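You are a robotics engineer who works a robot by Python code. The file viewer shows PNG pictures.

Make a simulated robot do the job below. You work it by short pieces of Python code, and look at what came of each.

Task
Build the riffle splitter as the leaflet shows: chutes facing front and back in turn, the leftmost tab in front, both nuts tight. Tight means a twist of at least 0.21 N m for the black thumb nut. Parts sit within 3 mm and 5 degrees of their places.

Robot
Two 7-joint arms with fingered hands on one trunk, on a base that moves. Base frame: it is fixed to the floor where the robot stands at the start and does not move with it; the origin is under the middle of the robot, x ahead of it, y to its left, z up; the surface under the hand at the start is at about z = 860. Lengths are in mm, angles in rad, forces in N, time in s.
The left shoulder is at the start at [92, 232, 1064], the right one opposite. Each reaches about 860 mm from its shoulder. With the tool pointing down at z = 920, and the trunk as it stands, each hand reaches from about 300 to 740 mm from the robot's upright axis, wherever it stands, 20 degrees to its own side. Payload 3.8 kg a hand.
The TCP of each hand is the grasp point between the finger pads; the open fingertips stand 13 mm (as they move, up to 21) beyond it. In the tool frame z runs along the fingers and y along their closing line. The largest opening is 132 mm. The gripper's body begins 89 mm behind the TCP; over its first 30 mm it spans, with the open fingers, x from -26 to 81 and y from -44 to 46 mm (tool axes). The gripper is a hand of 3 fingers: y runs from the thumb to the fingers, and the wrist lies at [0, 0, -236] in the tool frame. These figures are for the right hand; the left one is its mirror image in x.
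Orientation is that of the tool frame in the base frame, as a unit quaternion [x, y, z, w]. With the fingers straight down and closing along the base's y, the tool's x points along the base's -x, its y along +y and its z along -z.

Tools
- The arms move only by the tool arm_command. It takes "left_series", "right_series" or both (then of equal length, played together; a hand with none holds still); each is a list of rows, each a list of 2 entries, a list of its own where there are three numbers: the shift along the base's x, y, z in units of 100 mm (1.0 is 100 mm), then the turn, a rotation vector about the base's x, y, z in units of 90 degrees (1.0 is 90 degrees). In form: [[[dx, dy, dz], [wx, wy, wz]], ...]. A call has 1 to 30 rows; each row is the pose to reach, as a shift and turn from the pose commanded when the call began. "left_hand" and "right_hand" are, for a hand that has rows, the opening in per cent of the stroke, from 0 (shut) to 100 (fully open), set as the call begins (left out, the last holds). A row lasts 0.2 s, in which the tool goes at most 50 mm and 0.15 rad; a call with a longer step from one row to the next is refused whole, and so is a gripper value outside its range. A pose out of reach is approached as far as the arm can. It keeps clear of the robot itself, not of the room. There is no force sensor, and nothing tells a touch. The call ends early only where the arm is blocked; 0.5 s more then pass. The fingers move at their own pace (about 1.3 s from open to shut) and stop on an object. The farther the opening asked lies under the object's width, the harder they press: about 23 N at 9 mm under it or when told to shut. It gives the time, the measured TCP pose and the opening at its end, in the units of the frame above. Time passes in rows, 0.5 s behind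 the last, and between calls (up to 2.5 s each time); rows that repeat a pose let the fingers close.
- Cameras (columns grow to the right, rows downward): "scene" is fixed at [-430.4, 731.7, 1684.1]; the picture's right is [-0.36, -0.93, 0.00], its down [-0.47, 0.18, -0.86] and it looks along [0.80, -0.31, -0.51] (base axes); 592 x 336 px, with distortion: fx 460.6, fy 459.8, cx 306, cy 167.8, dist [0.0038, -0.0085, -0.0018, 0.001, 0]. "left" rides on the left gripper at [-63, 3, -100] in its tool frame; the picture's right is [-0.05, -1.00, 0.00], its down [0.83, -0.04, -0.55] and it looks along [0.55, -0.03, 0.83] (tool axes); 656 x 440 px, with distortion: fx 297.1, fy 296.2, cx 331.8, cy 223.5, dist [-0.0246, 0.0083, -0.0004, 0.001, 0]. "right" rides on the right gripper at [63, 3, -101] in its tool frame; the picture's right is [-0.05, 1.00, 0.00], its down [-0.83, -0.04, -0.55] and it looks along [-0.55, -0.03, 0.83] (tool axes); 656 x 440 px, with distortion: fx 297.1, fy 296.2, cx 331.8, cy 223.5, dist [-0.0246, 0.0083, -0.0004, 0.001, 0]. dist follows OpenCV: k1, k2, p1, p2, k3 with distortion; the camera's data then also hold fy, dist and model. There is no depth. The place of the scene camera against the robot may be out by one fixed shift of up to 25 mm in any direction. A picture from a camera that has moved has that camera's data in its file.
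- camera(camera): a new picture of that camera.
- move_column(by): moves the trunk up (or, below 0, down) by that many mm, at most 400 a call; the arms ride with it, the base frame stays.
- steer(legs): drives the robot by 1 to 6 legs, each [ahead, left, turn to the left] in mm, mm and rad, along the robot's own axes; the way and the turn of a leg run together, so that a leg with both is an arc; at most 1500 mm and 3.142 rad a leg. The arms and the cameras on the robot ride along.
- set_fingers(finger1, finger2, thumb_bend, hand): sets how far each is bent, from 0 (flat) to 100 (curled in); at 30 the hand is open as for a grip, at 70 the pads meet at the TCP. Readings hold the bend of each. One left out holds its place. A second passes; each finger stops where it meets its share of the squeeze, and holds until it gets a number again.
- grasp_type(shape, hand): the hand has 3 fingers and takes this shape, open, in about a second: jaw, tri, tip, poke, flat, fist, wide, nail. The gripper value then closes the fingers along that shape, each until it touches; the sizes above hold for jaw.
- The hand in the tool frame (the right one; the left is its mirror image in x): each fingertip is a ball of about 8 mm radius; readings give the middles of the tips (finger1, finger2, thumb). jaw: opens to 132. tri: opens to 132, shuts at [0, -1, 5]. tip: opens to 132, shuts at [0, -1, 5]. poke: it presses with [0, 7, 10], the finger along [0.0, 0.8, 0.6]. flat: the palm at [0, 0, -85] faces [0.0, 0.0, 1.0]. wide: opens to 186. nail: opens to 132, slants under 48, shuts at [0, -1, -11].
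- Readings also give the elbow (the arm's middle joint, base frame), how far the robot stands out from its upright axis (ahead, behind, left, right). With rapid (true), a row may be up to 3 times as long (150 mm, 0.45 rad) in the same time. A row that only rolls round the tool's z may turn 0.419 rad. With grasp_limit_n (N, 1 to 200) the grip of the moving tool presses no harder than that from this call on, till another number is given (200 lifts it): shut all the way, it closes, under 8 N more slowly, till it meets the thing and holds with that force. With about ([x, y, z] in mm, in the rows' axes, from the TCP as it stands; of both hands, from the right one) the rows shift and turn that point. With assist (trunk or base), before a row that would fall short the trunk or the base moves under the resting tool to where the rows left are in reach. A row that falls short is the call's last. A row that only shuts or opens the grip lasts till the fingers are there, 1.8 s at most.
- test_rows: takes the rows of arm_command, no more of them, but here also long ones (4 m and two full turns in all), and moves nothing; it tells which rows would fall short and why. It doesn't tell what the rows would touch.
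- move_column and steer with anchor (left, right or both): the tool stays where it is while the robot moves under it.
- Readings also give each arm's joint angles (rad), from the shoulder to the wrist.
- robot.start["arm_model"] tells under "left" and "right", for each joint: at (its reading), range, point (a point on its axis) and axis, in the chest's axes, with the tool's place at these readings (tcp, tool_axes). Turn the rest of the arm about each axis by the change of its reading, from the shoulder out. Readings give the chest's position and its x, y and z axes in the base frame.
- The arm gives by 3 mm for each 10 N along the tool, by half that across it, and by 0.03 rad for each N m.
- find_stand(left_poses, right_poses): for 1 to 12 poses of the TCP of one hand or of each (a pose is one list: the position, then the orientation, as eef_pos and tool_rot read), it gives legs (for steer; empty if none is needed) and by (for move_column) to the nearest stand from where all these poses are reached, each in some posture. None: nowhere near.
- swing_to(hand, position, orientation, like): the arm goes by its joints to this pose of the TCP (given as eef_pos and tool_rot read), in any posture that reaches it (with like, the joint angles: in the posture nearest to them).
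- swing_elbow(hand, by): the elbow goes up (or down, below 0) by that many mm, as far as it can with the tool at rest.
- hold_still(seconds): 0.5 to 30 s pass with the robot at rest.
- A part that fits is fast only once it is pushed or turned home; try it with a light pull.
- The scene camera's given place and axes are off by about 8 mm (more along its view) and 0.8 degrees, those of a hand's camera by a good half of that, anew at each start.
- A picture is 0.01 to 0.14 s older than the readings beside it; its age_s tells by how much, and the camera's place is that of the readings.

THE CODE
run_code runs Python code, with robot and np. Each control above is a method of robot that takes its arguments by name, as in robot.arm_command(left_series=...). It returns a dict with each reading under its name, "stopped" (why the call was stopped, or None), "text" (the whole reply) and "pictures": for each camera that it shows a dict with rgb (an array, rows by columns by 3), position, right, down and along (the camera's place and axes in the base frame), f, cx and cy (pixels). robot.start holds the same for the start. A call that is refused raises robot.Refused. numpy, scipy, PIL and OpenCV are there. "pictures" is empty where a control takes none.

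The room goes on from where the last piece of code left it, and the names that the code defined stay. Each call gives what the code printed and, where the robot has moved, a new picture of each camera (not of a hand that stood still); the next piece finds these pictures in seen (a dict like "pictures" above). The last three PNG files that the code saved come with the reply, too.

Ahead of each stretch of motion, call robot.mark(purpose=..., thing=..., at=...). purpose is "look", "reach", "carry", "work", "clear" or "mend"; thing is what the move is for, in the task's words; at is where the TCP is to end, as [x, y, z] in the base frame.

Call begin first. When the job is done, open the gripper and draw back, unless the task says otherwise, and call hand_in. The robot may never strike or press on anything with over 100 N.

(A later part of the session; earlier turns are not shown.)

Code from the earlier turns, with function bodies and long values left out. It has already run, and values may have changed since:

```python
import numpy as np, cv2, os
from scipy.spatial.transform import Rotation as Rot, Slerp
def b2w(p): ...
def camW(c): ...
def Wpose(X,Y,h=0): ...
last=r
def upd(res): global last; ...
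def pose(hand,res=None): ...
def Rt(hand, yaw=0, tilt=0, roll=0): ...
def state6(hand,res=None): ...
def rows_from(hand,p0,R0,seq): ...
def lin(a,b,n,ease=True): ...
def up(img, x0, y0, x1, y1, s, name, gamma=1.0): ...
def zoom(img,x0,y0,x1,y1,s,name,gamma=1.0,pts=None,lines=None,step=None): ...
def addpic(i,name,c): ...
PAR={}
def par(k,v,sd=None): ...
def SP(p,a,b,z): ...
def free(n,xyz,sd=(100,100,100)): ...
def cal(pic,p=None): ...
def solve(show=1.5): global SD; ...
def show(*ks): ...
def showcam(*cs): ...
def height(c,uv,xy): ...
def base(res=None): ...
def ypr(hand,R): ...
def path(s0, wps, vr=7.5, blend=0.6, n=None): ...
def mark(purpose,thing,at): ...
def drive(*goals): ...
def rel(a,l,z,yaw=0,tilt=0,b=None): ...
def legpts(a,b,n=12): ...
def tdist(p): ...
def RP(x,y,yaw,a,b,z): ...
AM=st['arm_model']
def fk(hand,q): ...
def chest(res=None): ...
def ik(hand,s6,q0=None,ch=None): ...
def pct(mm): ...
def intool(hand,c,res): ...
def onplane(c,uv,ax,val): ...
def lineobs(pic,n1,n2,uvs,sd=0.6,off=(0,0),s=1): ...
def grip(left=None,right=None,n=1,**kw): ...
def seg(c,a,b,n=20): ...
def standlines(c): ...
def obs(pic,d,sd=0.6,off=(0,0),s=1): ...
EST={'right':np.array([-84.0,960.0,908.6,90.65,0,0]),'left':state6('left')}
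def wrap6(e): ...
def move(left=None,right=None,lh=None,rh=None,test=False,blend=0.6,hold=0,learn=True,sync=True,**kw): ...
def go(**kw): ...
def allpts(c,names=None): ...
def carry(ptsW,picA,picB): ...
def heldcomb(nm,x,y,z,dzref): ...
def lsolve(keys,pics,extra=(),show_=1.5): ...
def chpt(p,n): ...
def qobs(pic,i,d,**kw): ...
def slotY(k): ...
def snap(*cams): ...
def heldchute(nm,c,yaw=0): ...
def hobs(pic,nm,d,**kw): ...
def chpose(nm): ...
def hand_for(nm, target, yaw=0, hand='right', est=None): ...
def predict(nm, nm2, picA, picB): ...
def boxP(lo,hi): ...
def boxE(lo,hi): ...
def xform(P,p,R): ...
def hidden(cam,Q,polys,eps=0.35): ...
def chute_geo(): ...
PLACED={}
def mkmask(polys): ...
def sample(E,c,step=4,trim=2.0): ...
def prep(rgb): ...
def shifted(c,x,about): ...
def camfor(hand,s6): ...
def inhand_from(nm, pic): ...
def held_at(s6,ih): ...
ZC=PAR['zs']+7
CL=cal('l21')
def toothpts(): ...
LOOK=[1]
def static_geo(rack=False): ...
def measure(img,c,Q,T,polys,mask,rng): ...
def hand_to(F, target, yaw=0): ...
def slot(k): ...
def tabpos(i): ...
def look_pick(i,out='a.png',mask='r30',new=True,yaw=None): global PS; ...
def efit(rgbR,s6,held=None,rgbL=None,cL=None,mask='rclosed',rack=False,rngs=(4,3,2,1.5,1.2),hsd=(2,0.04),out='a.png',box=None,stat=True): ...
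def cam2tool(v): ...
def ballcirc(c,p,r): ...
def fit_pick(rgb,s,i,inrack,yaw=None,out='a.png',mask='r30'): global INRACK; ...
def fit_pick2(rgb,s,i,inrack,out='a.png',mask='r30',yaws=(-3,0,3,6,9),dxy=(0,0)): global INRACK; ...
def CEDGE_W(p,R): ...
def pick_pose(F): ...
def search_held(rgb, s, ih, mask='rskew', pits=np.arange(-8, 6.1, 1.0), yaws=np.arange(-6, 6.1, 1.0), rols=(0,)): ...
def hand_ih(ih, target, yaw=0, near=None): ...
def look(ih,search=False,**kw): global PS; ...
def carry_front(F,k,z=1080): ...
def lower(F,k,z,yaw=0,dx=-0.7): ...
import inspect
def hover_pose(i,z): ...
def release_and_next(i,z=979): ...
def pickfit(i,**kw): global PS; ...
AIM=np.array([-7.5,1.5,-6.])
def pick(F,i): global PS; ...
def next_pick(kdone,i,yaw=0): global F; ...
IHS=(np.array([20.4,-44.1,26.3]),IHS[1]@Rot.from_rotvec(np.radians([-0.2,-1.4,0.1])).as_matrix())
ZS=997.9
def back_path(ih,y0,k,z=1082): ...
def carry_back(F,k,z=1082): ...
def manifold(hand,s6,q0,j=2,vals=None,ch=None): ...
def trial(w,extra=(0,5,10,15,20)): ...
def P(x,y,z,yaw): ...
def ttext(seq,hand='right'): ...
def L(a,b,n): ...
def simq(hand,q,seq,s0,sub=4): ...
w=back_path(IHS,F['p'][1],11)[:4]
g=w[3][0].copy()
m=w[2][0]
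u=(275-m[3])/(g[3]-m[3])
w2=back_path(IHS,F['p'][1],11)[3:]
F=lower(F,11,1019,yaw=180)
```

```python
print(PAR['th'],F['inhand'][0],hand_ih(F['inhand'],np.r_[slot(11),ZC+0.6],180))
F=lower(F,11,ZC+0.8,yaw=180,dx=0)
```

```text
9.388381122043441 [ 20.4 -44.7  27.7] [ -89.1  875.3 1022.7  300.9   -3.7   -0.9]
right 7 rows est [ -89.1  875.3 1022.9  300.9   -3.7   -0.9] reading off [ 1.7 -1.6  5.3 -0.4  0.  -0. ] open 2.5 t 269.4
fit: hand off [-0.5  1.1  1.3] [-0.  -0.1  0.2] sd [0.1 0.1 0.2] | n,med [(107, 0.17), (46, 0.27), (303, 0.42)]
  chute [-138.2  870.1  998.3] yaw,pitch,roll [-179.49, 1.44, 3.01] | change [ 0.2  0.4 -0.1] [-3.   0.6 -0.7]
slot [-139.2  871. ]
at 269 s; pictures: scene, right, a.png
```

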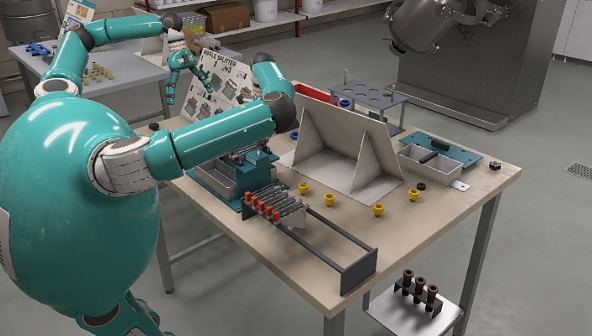

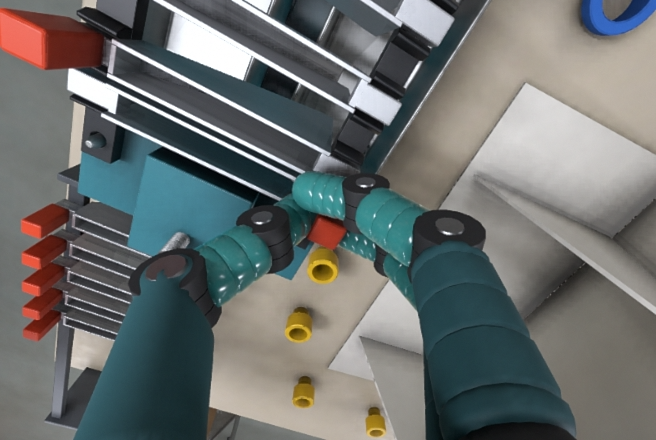

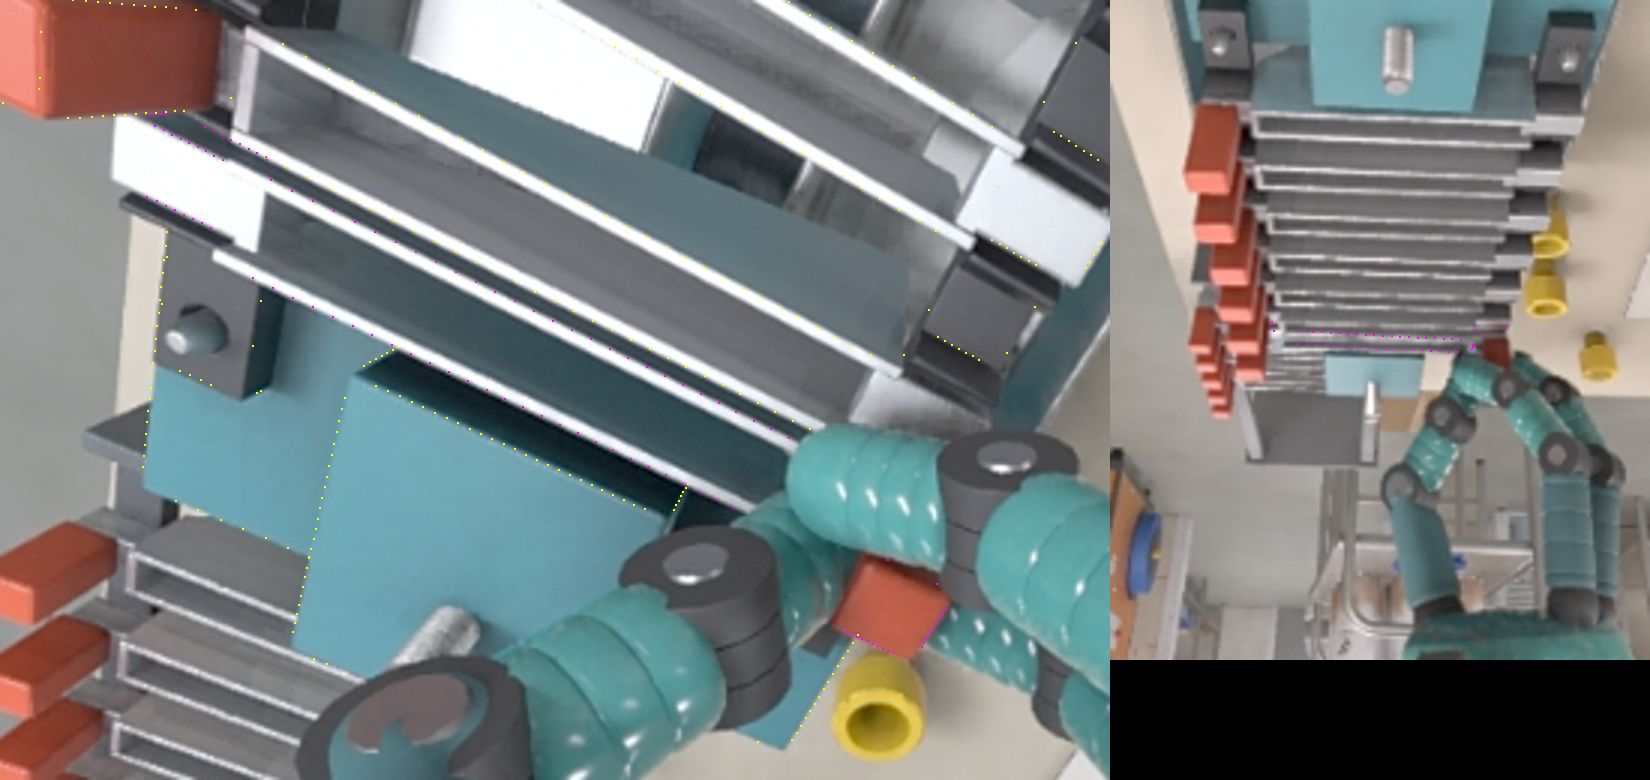

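```python
EST['right']=(EST['right']+F['hand'])/2
mark('clear','chute',EST['right'][:3]+[0,0,35])
grip(right=pct(30))
PS=snap('right','left')
G=efit(PS['right']['rgb'],F['hand'],(np.r_[slot(11),ZS],Rot.from_euler('z',180,degrees=True).as_matrix()),PS['left']['rgb'],CL,mask='r30',rack=False,box=(30,30,400,290))
```

```text
right [ -88.8  873.9 1026.6  -59.5   -3.7   -1. ] open 31.0 [[11.7, 22.1, 5.0], [-12.3, 23.1, 5.4], [-0.2, -24.0, 3.6]] None t 270.9
fit: hand off [-0.  -0.2 -1.2] [-0.  -0.   0.1] sd [0.1 0.1 0.1] | n,med [(210, 0.37), (42, 0.31), (290, 0.37)]
  chute [-138.8  869.6  997.5] yaw,pitch,roll [179.76, -0.36, 1.42] | change [ 0.6 -0.7  0.5] [-1.4  0.4 -0.3]
at 271 s; pictures: scene, right, a.png
```

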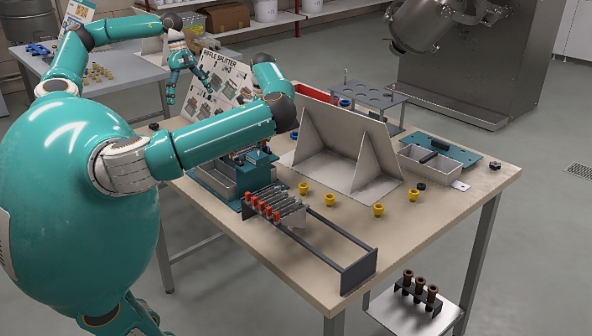

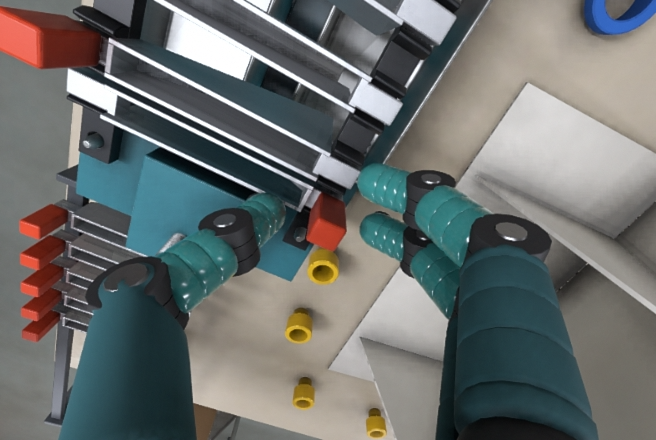

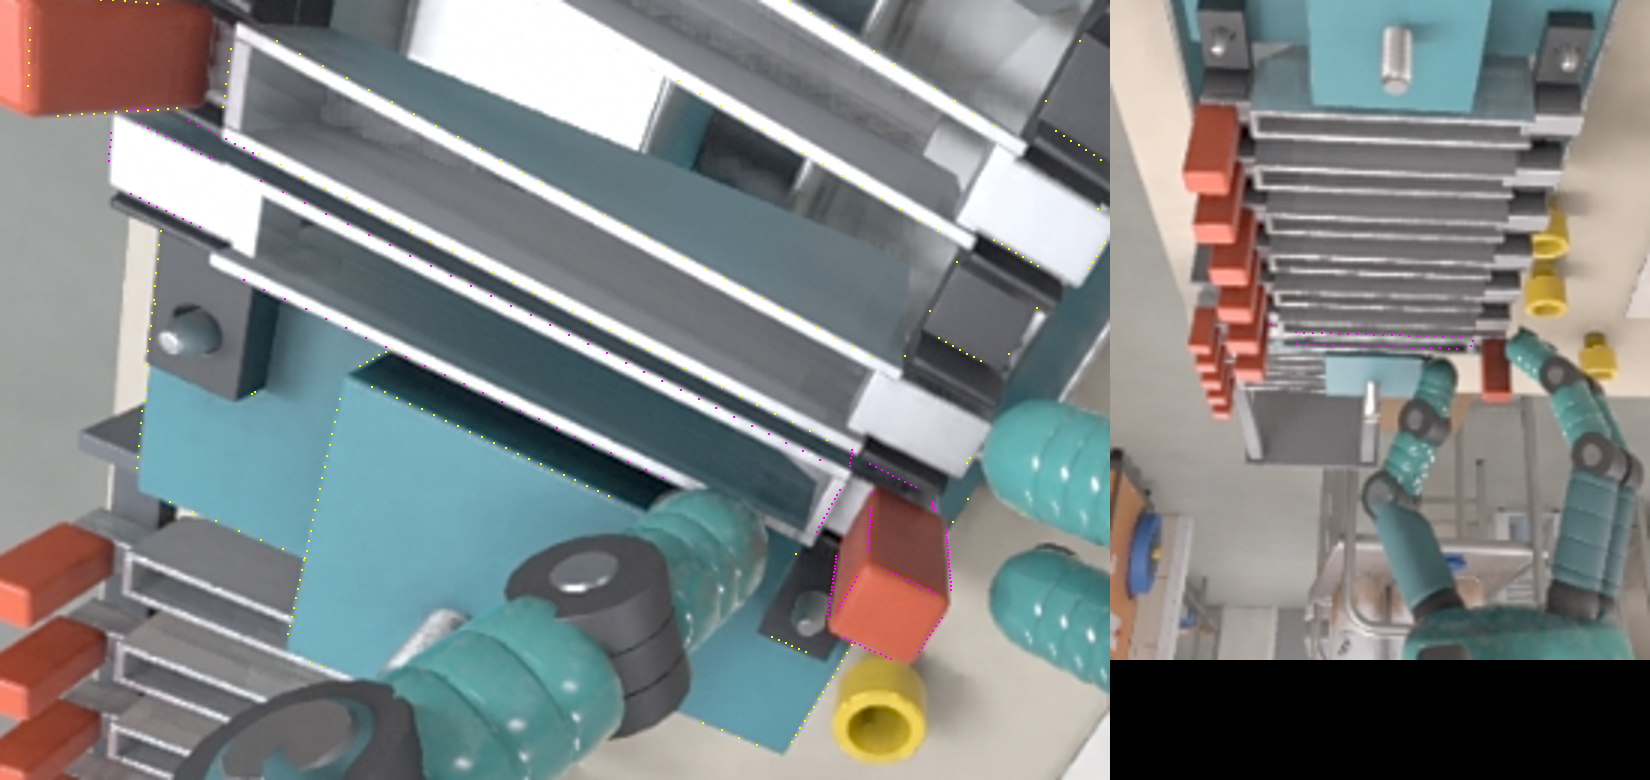

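```python
def gos(hand,wps,**kw):
    # my own check of the joints (least motion), as the robot's test is too gloomy on the half turn
    Q=simq(hand,last[hand+'_joint angles'],path(EST[hand],wps),EST[hand],sub=1); rg=np.array(AM[hand]['range'])
    mg=np.minimum(Q-rg[:,0],rg[:,1]-Q).min(0); print('joint margins',np.round(mg,2).tolist())
    assert mg.min()>0.05
    return move(**{hand:wps},learn=False,**kw)
def to_next_back(i,z=979):
    e=EST['right'].copy(); h=hover_pose(i,z); LOOK[0]=1
    mark('reach','next chute in the rack',np.r_[h[:2],962])
    gos('right',[([e[0],e[1],e[2]+20,e[3],e[4],e[5]],12),([e[0]-5,e[1]-10,1072,e[3]-10,0,0],35,8.2),([h[0],min(h[1]+10,760),1060,128,0,0],48,8.3),([h[0],h[1],1005,118,0,0],40),(h,18)])
def fit_and_pick(i):
    global F
    F=pickfit(i,yaws=(-4,4),out='b.png')
    yw=Rot.from_matrix(F['R']).as_euler('ZYX',degrees=True)[0]
    if np.linalg.norm(F['tab']-tabpos(i))<2 and abs(yw)<2 and np.linalg.norm(F['tabtool'][:2]-AIM[:2])<4.5:
        F=pick(F,i)
        print(F['hand'],F['inhand'][0],IHS[0],np.degrees(Rot.from_matrix(IHS[1].T@F['inhand'][1]).as_rotvec()))
    else: print('NOT PICKED: check')
PLACED[11]=(np.r_[slot(11)+[0.4,-0.8],ZS],Rot.from_euler('z',180,degrees=True).as_matrix())
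EST['right']=EST['right']+[0.5,-1.5,0,0,0,0]
to_next_back(7); fit_and_pick(7)
```

```text
joint margins [1.02, 0.8, 0.96, 0.25, 1.49, 0.35, 0.43]
right 27 rows est [-239.   609.7  979.   118.     0.     0. ] reading off [ 1.   0.1  0.9 -0.3  0.1 -0.2] open 31.5 t 276.8
fit: hand off [ 0.1 -0.3  0.4] [-0.1  0.   0. ] sd [0.1 0.2 0.2] | n,med [(244, 0.28), (311, 0.39)]
  chute [-189.3  615.5  932.8] yaw,pitch,roll [-0.09, 0.05, -0.06] | change [ 0.1 -0.  -0.1] [-0.1  0.1  0.2]
  tab top in tool frame [-9.6  3.2 11.4] hand [-236.5  608.6  979.2  117.8   -0.1    0.1]
right 4 rows est [-238.9  609.7  961.8  117.9    0.     0. ] reading off [-1.2 -0.4 -0.1 -0.2  0.1 -0.2] open 31.5 t 278.1
right [-239.8  609.1  961.5  117.7    0.1   -0. ] open 5.2 [[11.9, -3.2, 0.1], [-12.2, 11.2, 5.3], [0.3, -9.1, 2.2]] None t 280.1
fit: hand off [ 0.1  0.4 -0. ] [-0.1  0.  -0. ] sd [0.1 0.2 0.3] | n,med [(177, 0.2), (269, 0.39)]
  chute [-188.9  612.7  936.1] yaw,pitch,roll [-3.67, -3.06, 1.96] | change [-0.9 -0.3  0.3] [ 1.9 -1.2 -0.5]
[-239.1  609.9  961.2  117.8   -0.1    0.1] [ 20.9 -45.7  25. ] [ 20.4 -44.1  26.3] [-0.8 -1.3 -0.1]
at 280 s; pictures: scene, right, b.png, a.png
```

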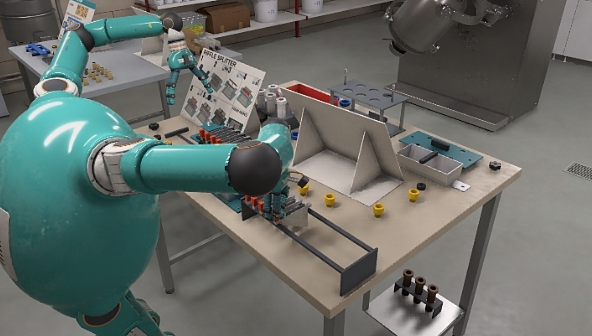

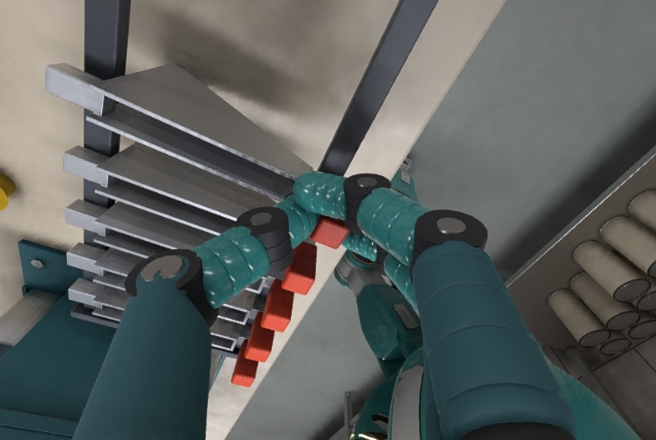

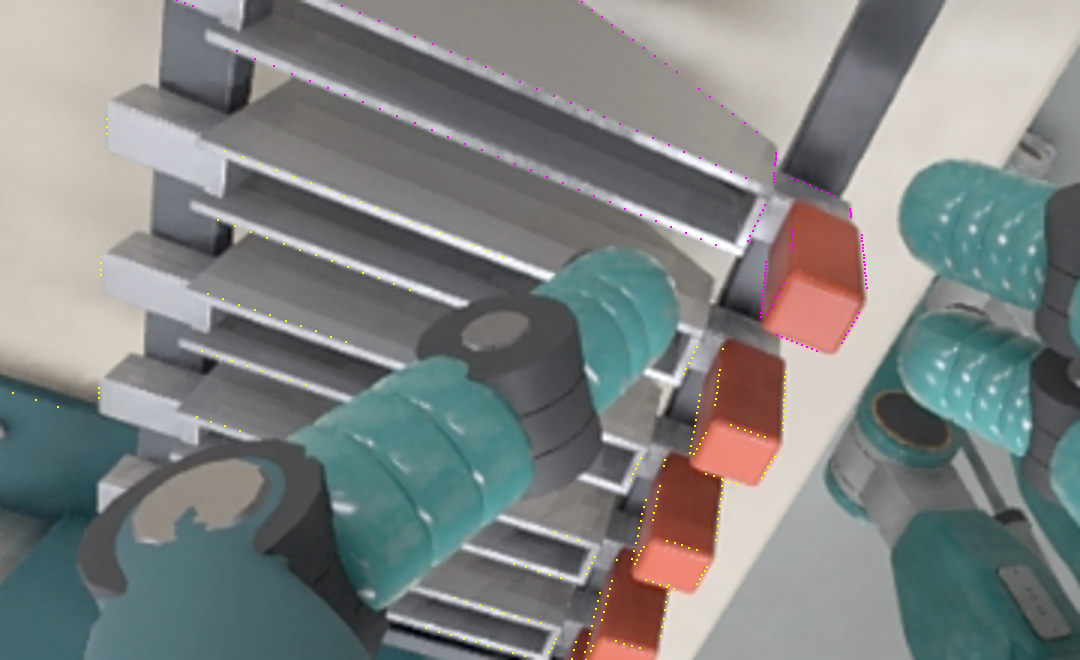

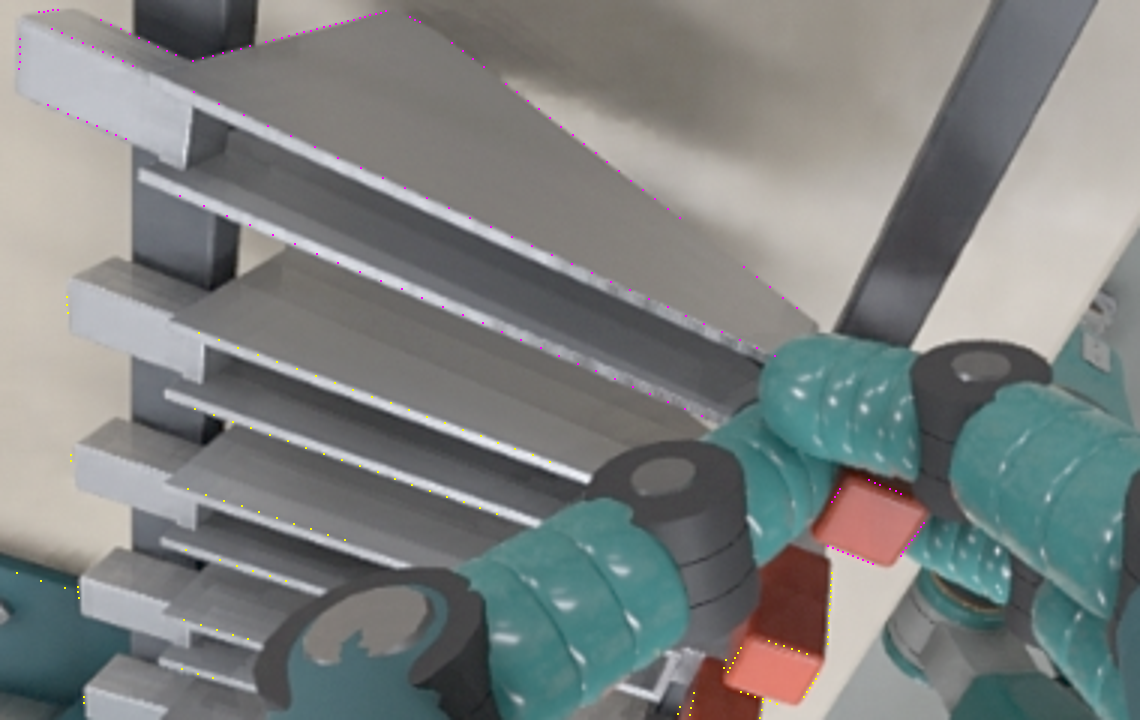

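```python
IHB=(np.array([20.8,-45.0,26.3]),IHS[1]@Rot.from_rotvec(np.radians([-0.5,0.8,0])).as_matrix())
def carry_back(F,k,z=1082):
    EST['right']=F['hand'].copy()
    mark('carry',f'chute, tab at the back, to slot {k+1} from the left',hand_ih(IHB,np.r_[slot(k),ZC],180))
    w=back_path(IHB,F['p'][1],k,z)
    for j in (3,4): w[j][0][:2]+=[3.3,-1.9]
    gos('right',w); print(last['right_joint angles'])
    EST['right'][:2]-=[3.3,-1.9]
    LOOK[0]=-1
    G=look(IHB,search=True); print(slot(k),G['inhand'][0],IHB[0],np.degrees(Rot.from_matrix(IHB[1].T@G['inhand'][1]).as_rotvec()))
    return G
F=carry_back(F,9)
```

```text
joint margins [0.96, 0.81, 0.99, 0.24, 1.45, 0.25, 0.45]
right 29 rows est [ -83.1  905.7 1109.4  301.3   -1.4    2.1] reading off [-2.2  0.4  2.4  0.2  0.2 -0.4] open 3.1 t 286.2
[1.979, 0.723, -1.23, 1.386, -1.304, 1.721, -2.55]
fit: hand off [-0.4  0.5 -0.3] [ 0.1 -0.1  0.3] sd [0.3 0.2 0.2] | n,med [(172, 0.25), (100, 0.54), (238, 0.3)]
  chute [-136.1  902.2 1082.3] yaw,pitch,roll [-179.43, -0.89, 0.02] | change [-0.6 -0.4 -0.5] [ 0.  -0.1  0.2]
[-139.2  903.1] [ 20.9 -46.1  25.9] [ 20.8 -45.   26.3] [-0.  -0.9  0.2]
at 286 s; pictures: scene, right, a.png
```

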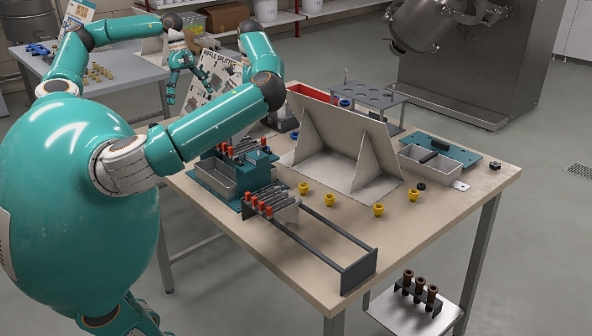

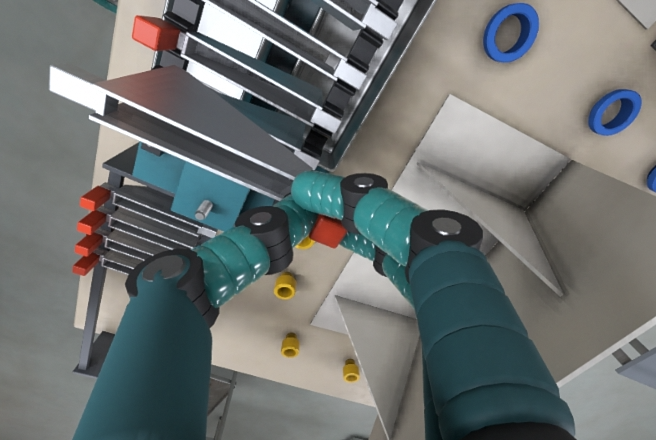

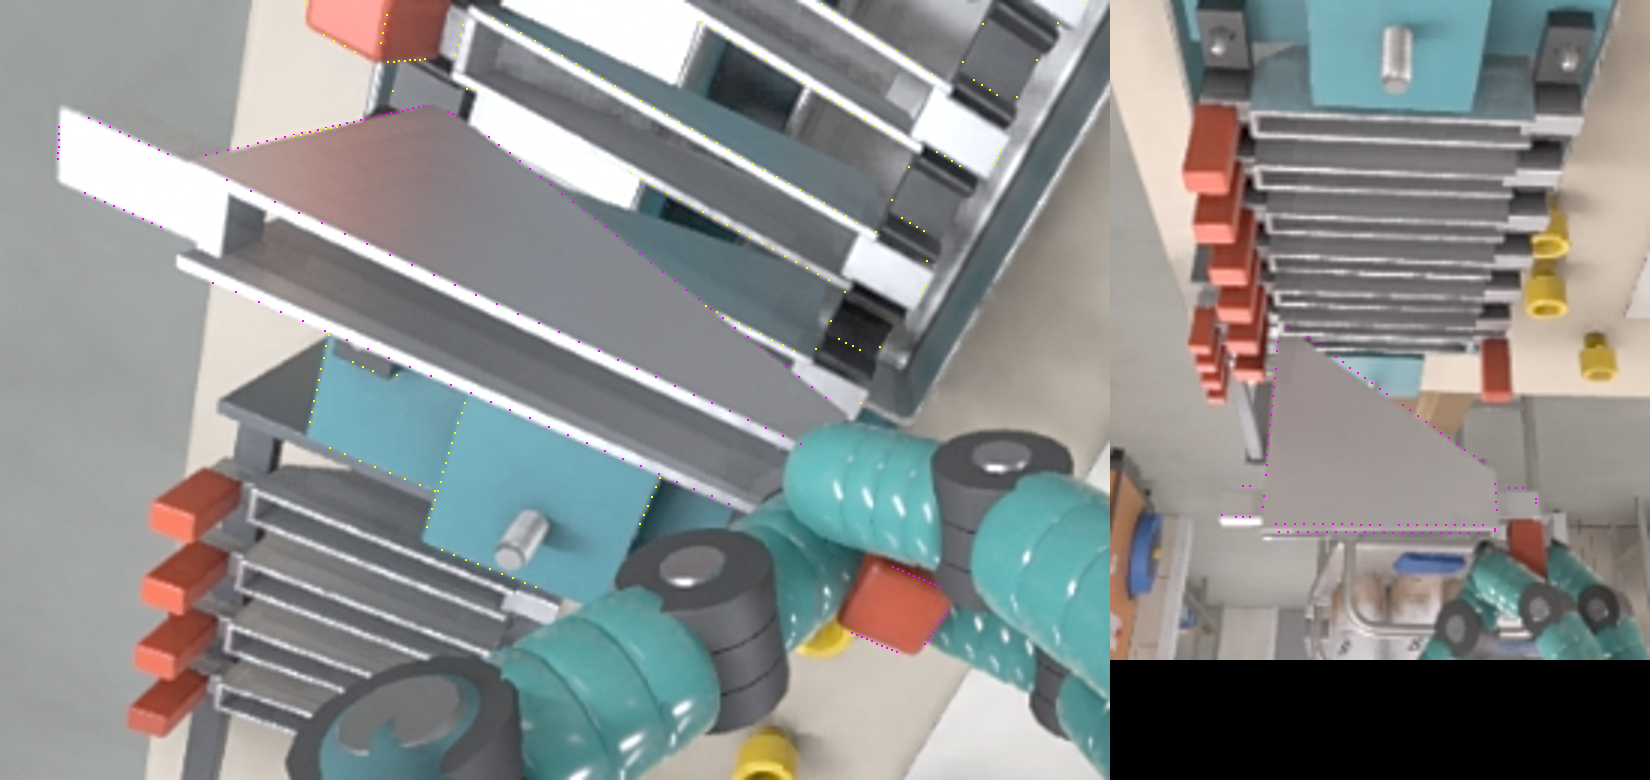

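```python
exec(inspect.getsource(lower).replace('1036],yaw),18)','1036],yaw),13)'))
F=lower(F,9,1019,yaw=180)
```

```text
right 8 rows est [ -89.1  908.  1046.8  301.2   -0.9    2.8] reading off [ 2.6 -2.2  2.7 -0.3  0.  -0.5] open 3.1 t 288.1
fit: hand off [-0.1  0.4 -0.1] [0.  0.2 0.2] sd [0.1 0.1 0.2] | n,med [(121, 0.29), (63, 0.23), (362, 0.37)]
  chute [-137.9  902.7 1020.2] yaw,pitch,roll [-179.52, 0.6, 0.17] | change [-0.5  0.5  1.5] [-0.1 -0.9  0.4]
slot [-139.2  903.1]
at 288 s; pictures: scene, right, a.png
```

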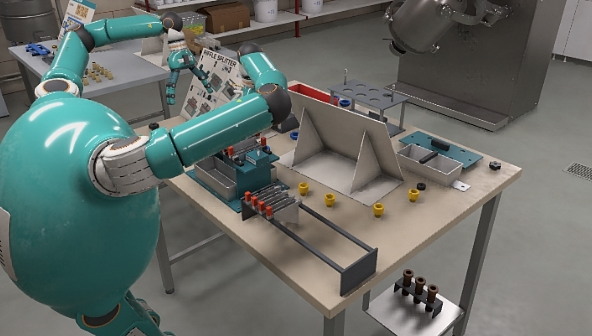

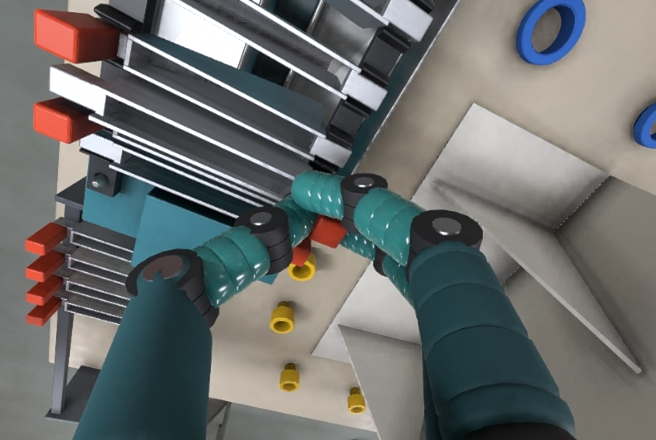

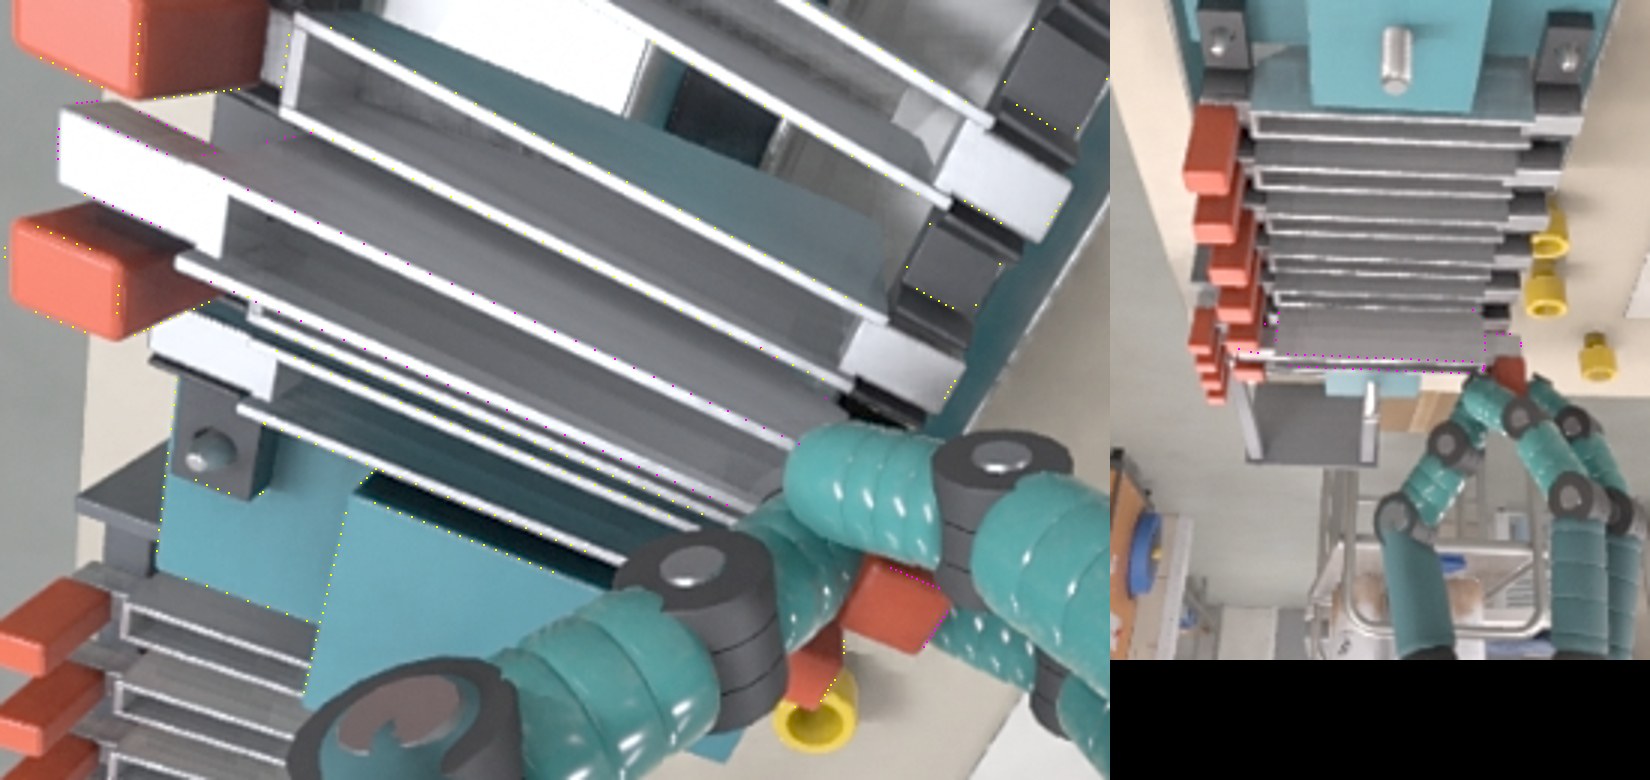

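```python
F=lower(F,9,ZC+0.8,yaw=180,dx=0)
```

```text
right 7 rows est [ -89.3  907.5 1023.6  300.8   -1.5    2.1] reading off [ 0.8 -1.   4.3 -0.5  0.2 -0.2] open 2.9 t 289.7
fit: hand off [-0.   0.6  0.7] [-0.3  0.  -0.1] sd [0.1 0.1 0.2] | n,med [(98, 0.09), (43, 0.32), (394, 0.33)]
  chute [-138.9  902.6  998.1] yaw,pitch,roll [179.49, -0.08, 1.87] | change [ 0.1 -0.3 -0.9] [-1.5  0.1 -0.2]
slot [-139.2  903.1]
at 290 s; pictures: scene, right, a.png
```

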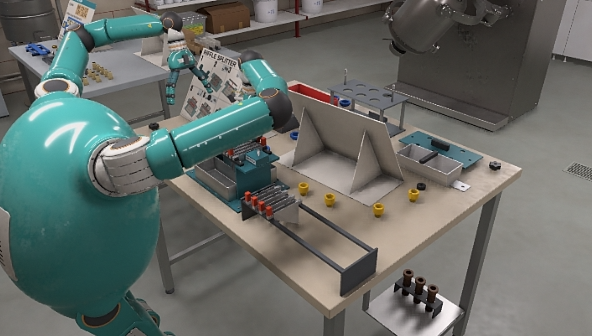

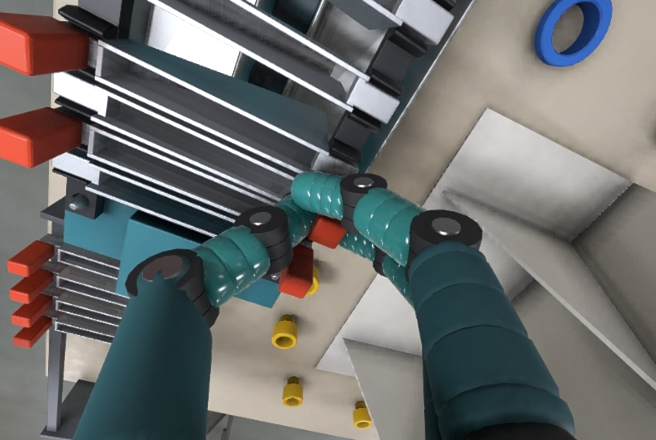

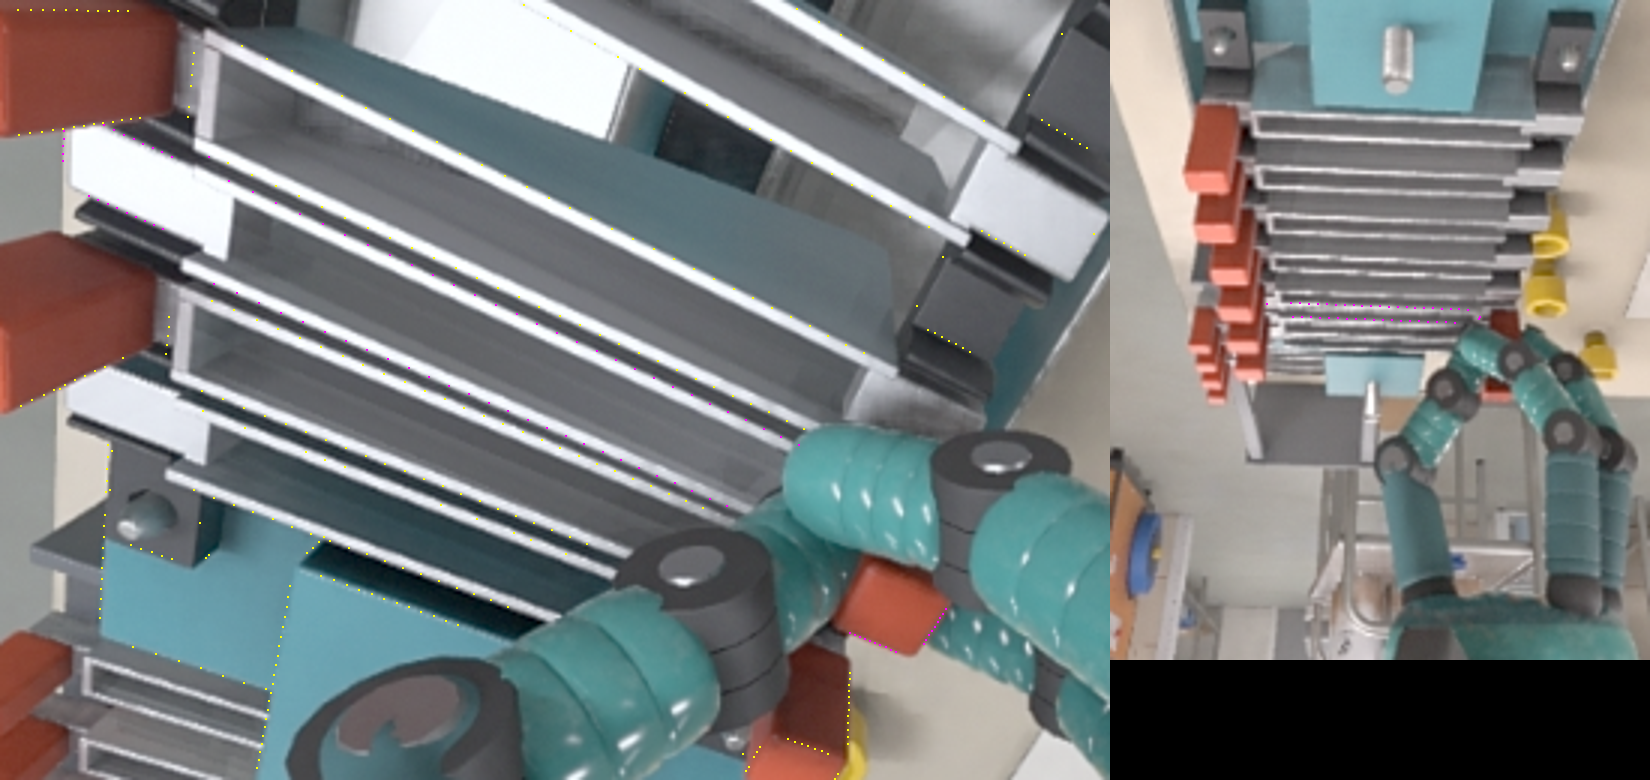

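```python
def next_back(kdone,i):
    global F
    PLACED[kdone]=(np.r_[slot(kdone),ZS],Rot.from_euler('z',180,degrees=True).as_matrix())
    EST['right']=(EST['right']+F['hand'])/2
    mark('clear','chute',EST['right'][:3]+[0,0,35])
    grip(right=pct(30))
    EST['right']=EST['right']+[2.5,-2.0,0,0,0,0]
    to_next_back(i); fit_and_pick(i)
next_back(9,8)
```

```text
right [ -88.1  906.4 1027.   300.4   -1.3    1.8] open 38.8 [[12.2, 21.4, 4.8], [-12.1, 23.0, 5.0], [-0.2, -31.0, 3.3]] None t 291.2
joint margins [1.0, 0.87, 0.99, 0.21, 1.47, 0.34, 0.52]
right 27 rows est [-238.8  641.   979.   118.     0.     0. ] reading off [-1.5  0.9  0.6 -0.3 -0.2 -0.1] open 29.9 t 297.6
fit: hand off [ 0.  -0.1  0.3] [-0.   0.1 -0. ] sd [0.1 0.2 0.3] | n,med [(246, 0.26), (264, 0.3)]
  chute [-189.1  645.9  932.8] yaw,pitch,roll [-0.12, 0.07, 0.01] | change [ 0.1  0.6 -0. ] [ 0.   0.1 -0.6]
  tab top in tool frame [-7.4  1.8 11.3] hand [-238.5  640.3  979.1  117.7    0.1    0.2]
right 4 rows est [-238.7  640.1  961.8  117.9    0.     0. ] reading off [-2.   1.6  0.7 -0.2  0.   0.1] open 29.9 t 298.8
right [-240.8  641.6  962.2  117.7    0.     0.1] open 3.4 [[12.1, -1.6, 0.9], [-11.9, 13.0, 6.3], [0.4, -8.2, 2.2]] None t 300.5
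fit: hand off [ 0.5 -0.3  0. ] [-0.1  0.2 -0.1] sd [0.1 0.2 0.3] | n,med [(171, 0.18), (231, 0.29)]
  chute [-190.   642.1  936.8] yaw,pitch,roll [-3.52, -3.34, 1.94] | change [-2.3 -1.3  0.7] [ 1.9 -1.5 -1.3]
[-238.8  640.3  961.4  117.8   -0.     0.2] [ 21.1 -44.2  24.5] [ 20.4 -44.1  26.3] [-0.7 -1.7  0.1]
at 301 s; pictures: scene, right, b.png, a.png
```

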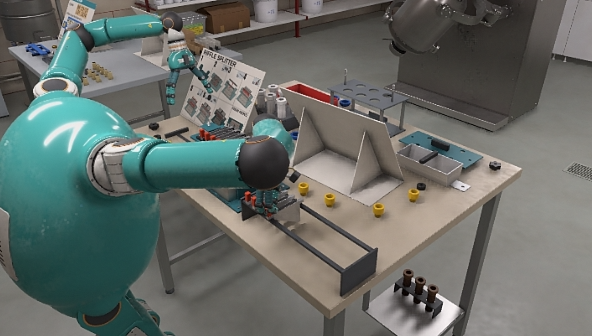

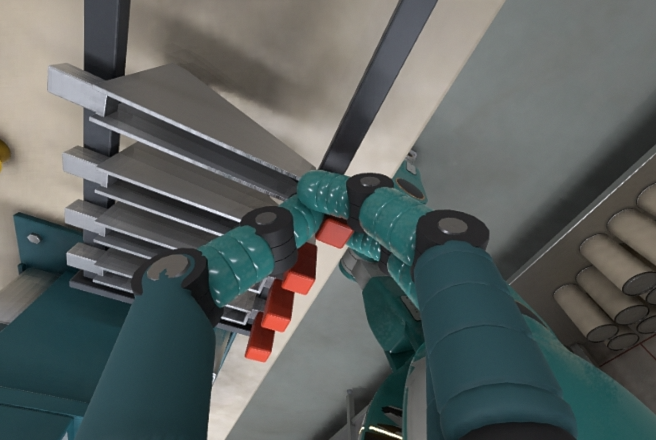

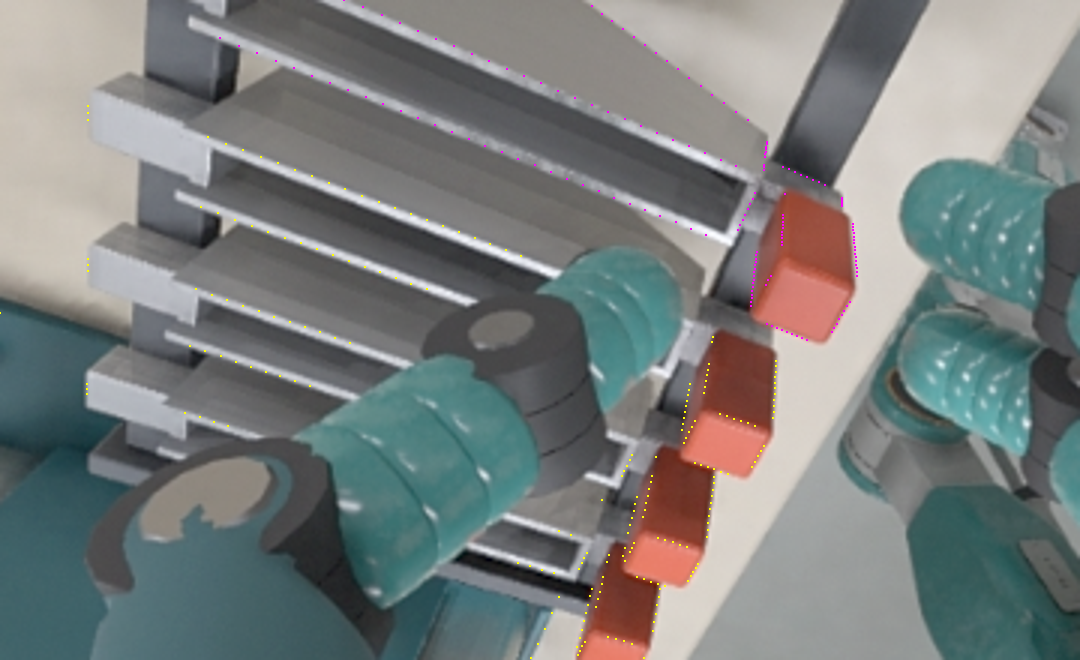

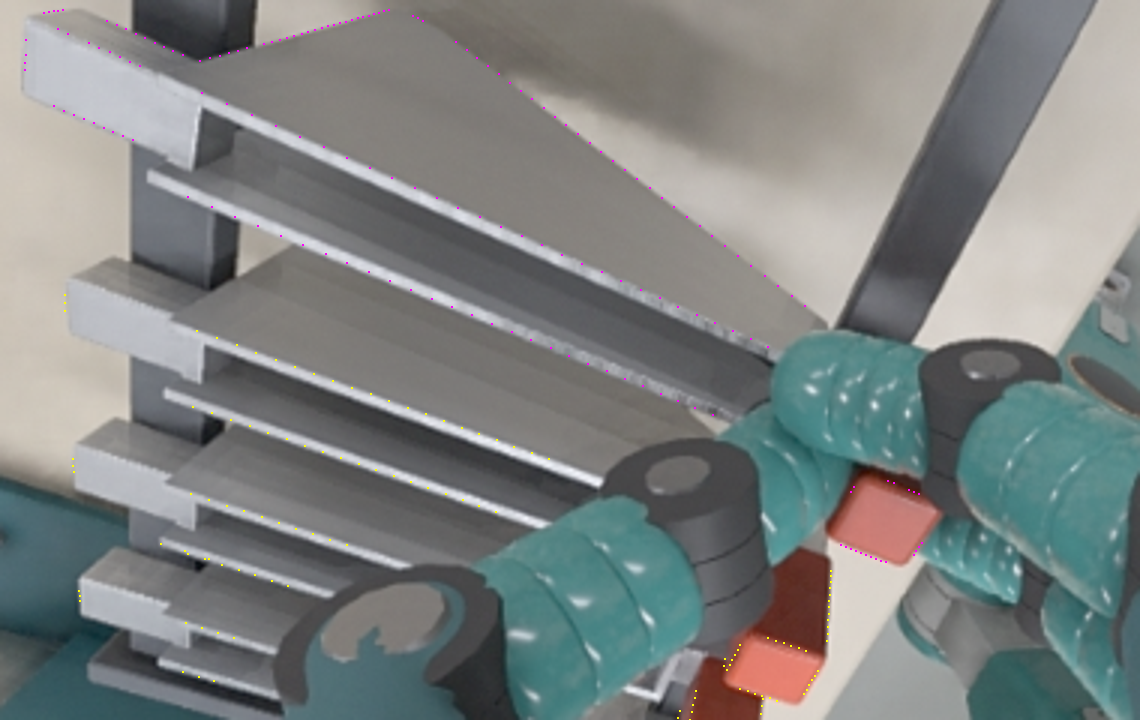

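```python
IHB=(np.array([20.8,-44.8,25.9]),IHS[1]@Rot.from_rotvec(np.radians([-0.3,0.0,0.1])).as_matrix())
F=carry_back(F,7)
```

```text
joint margins [0.94, 0.9, 1.01, 0.22, 1.45, 0.25, 0.48]
right 29 rows est [ -83.6  937.5 1109.7  301.3   -1.2    2.8] reading off [-2.  -0.6  1.4  0.1 -0.1 -0.3] open 1.9 t 306.8
[1.972, 0.635, -1.201, 1.333, -1.346, 1.724, -2.515]
fit: hand off [0.4 1.7 0.5] [ 0.2 -0.2  0.2] sd [0.2 0.2 0.2] | n,med [(173, 0.24), (117, 0.3), (345, 0.45)]
  chute [-133.7  936.  1081.4] yaw,pitch,roll [-179.63, 0.47, -0.07] | change [ 0.4  0.3 -0.5] [-0.1  0.6  0.2]
[-139.2  935.1] [ 20.6 -44.3  26.8] [ 20.8 -44.8  25.9] [0.1 0.4 0.2]
at 307 s; pictures: scene, right, a.png
```

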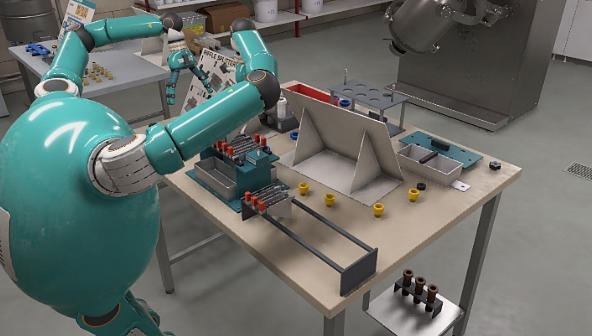

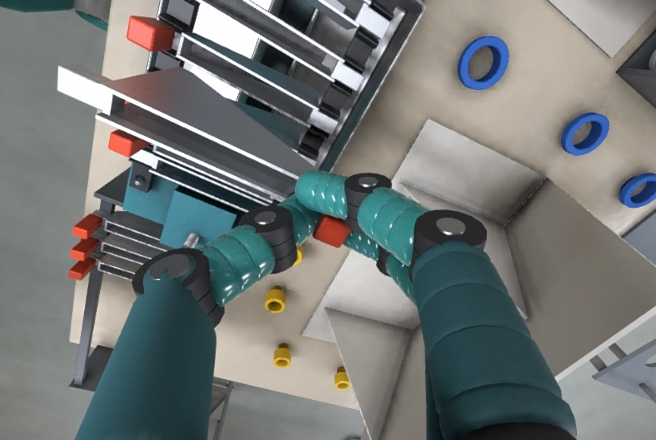

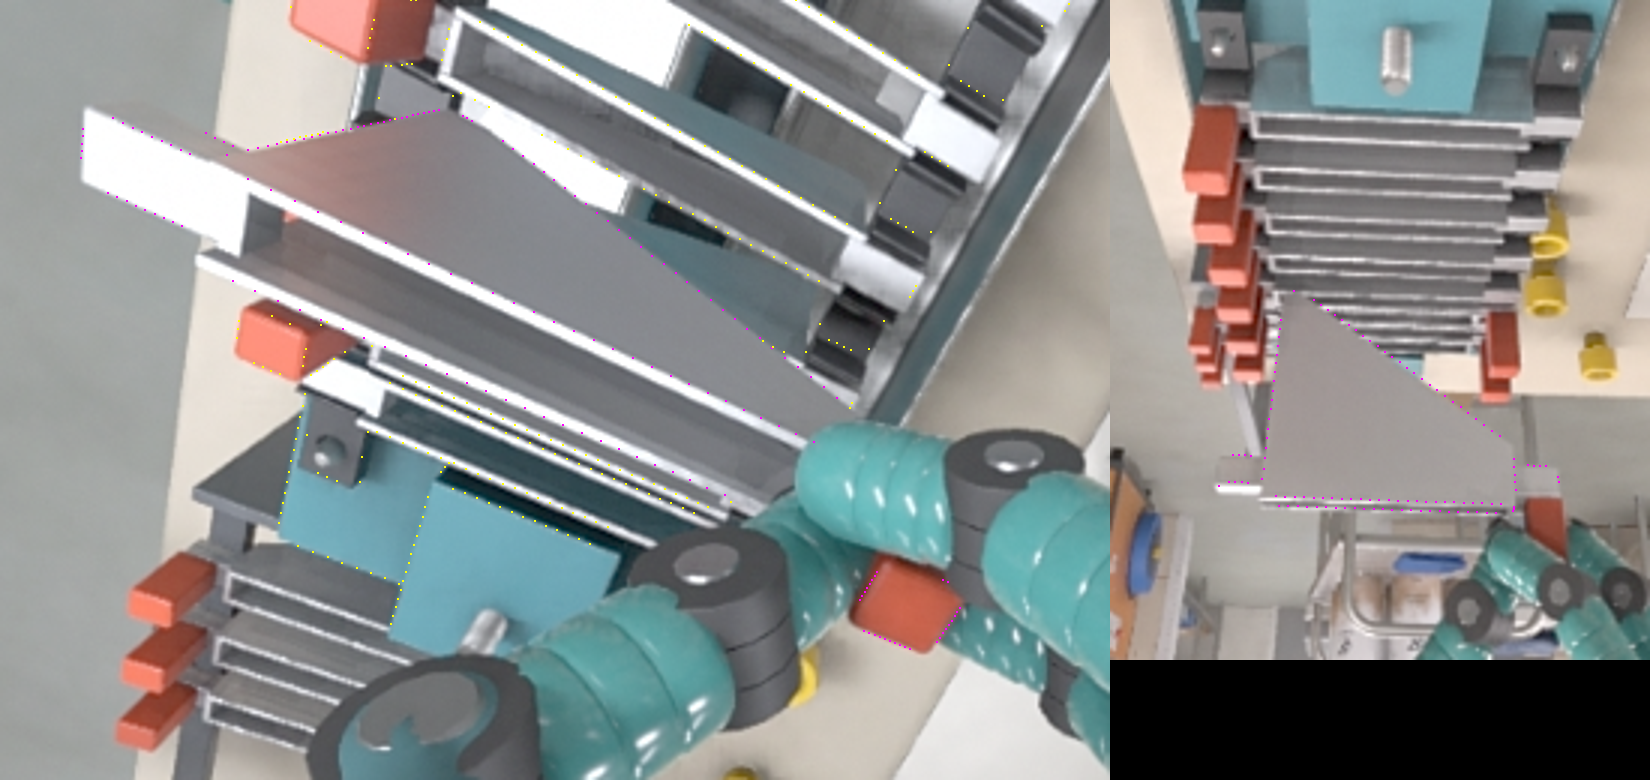

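```python
FH=dict(F); F=lower(F,7,1019,yaw=180)
print(F['inhand'][0],FH['inhand'][0],np.degrees(Rot.from_matrix(FH['inhand'][1].T@F['inhand'][1]).as_rotvec()))
```

```text
right 8 rows est [ -90.6  939.1 1047.2  301.1   -1.5    2.6] reading off [ 0.9 -3.2  0.5 -0.   0.4 -0.3] open 1.9 t 308.9
fit: hand off [-0.3  1.  -0.8] [0.1 0.2 0.4] sd [0.1 0.1 0.2] | n,med [(136, 0.25), (60, 0.16), (467, 0.39)]
  chute [-138.5  934.5 1018.1] yaw,pitch,roll [-179.68, 0.02, 1.06] | change [-0.1  0.2  0.4] [-1.  -0.2 -0.1]
slot [-139.2  935.1]
[ 20.4 -44.3  26.6] [ 20.6 -44.3  26.8] [ 1.   0.2 -0.1]
at 309 s; pictures: scene, right, a.png
```

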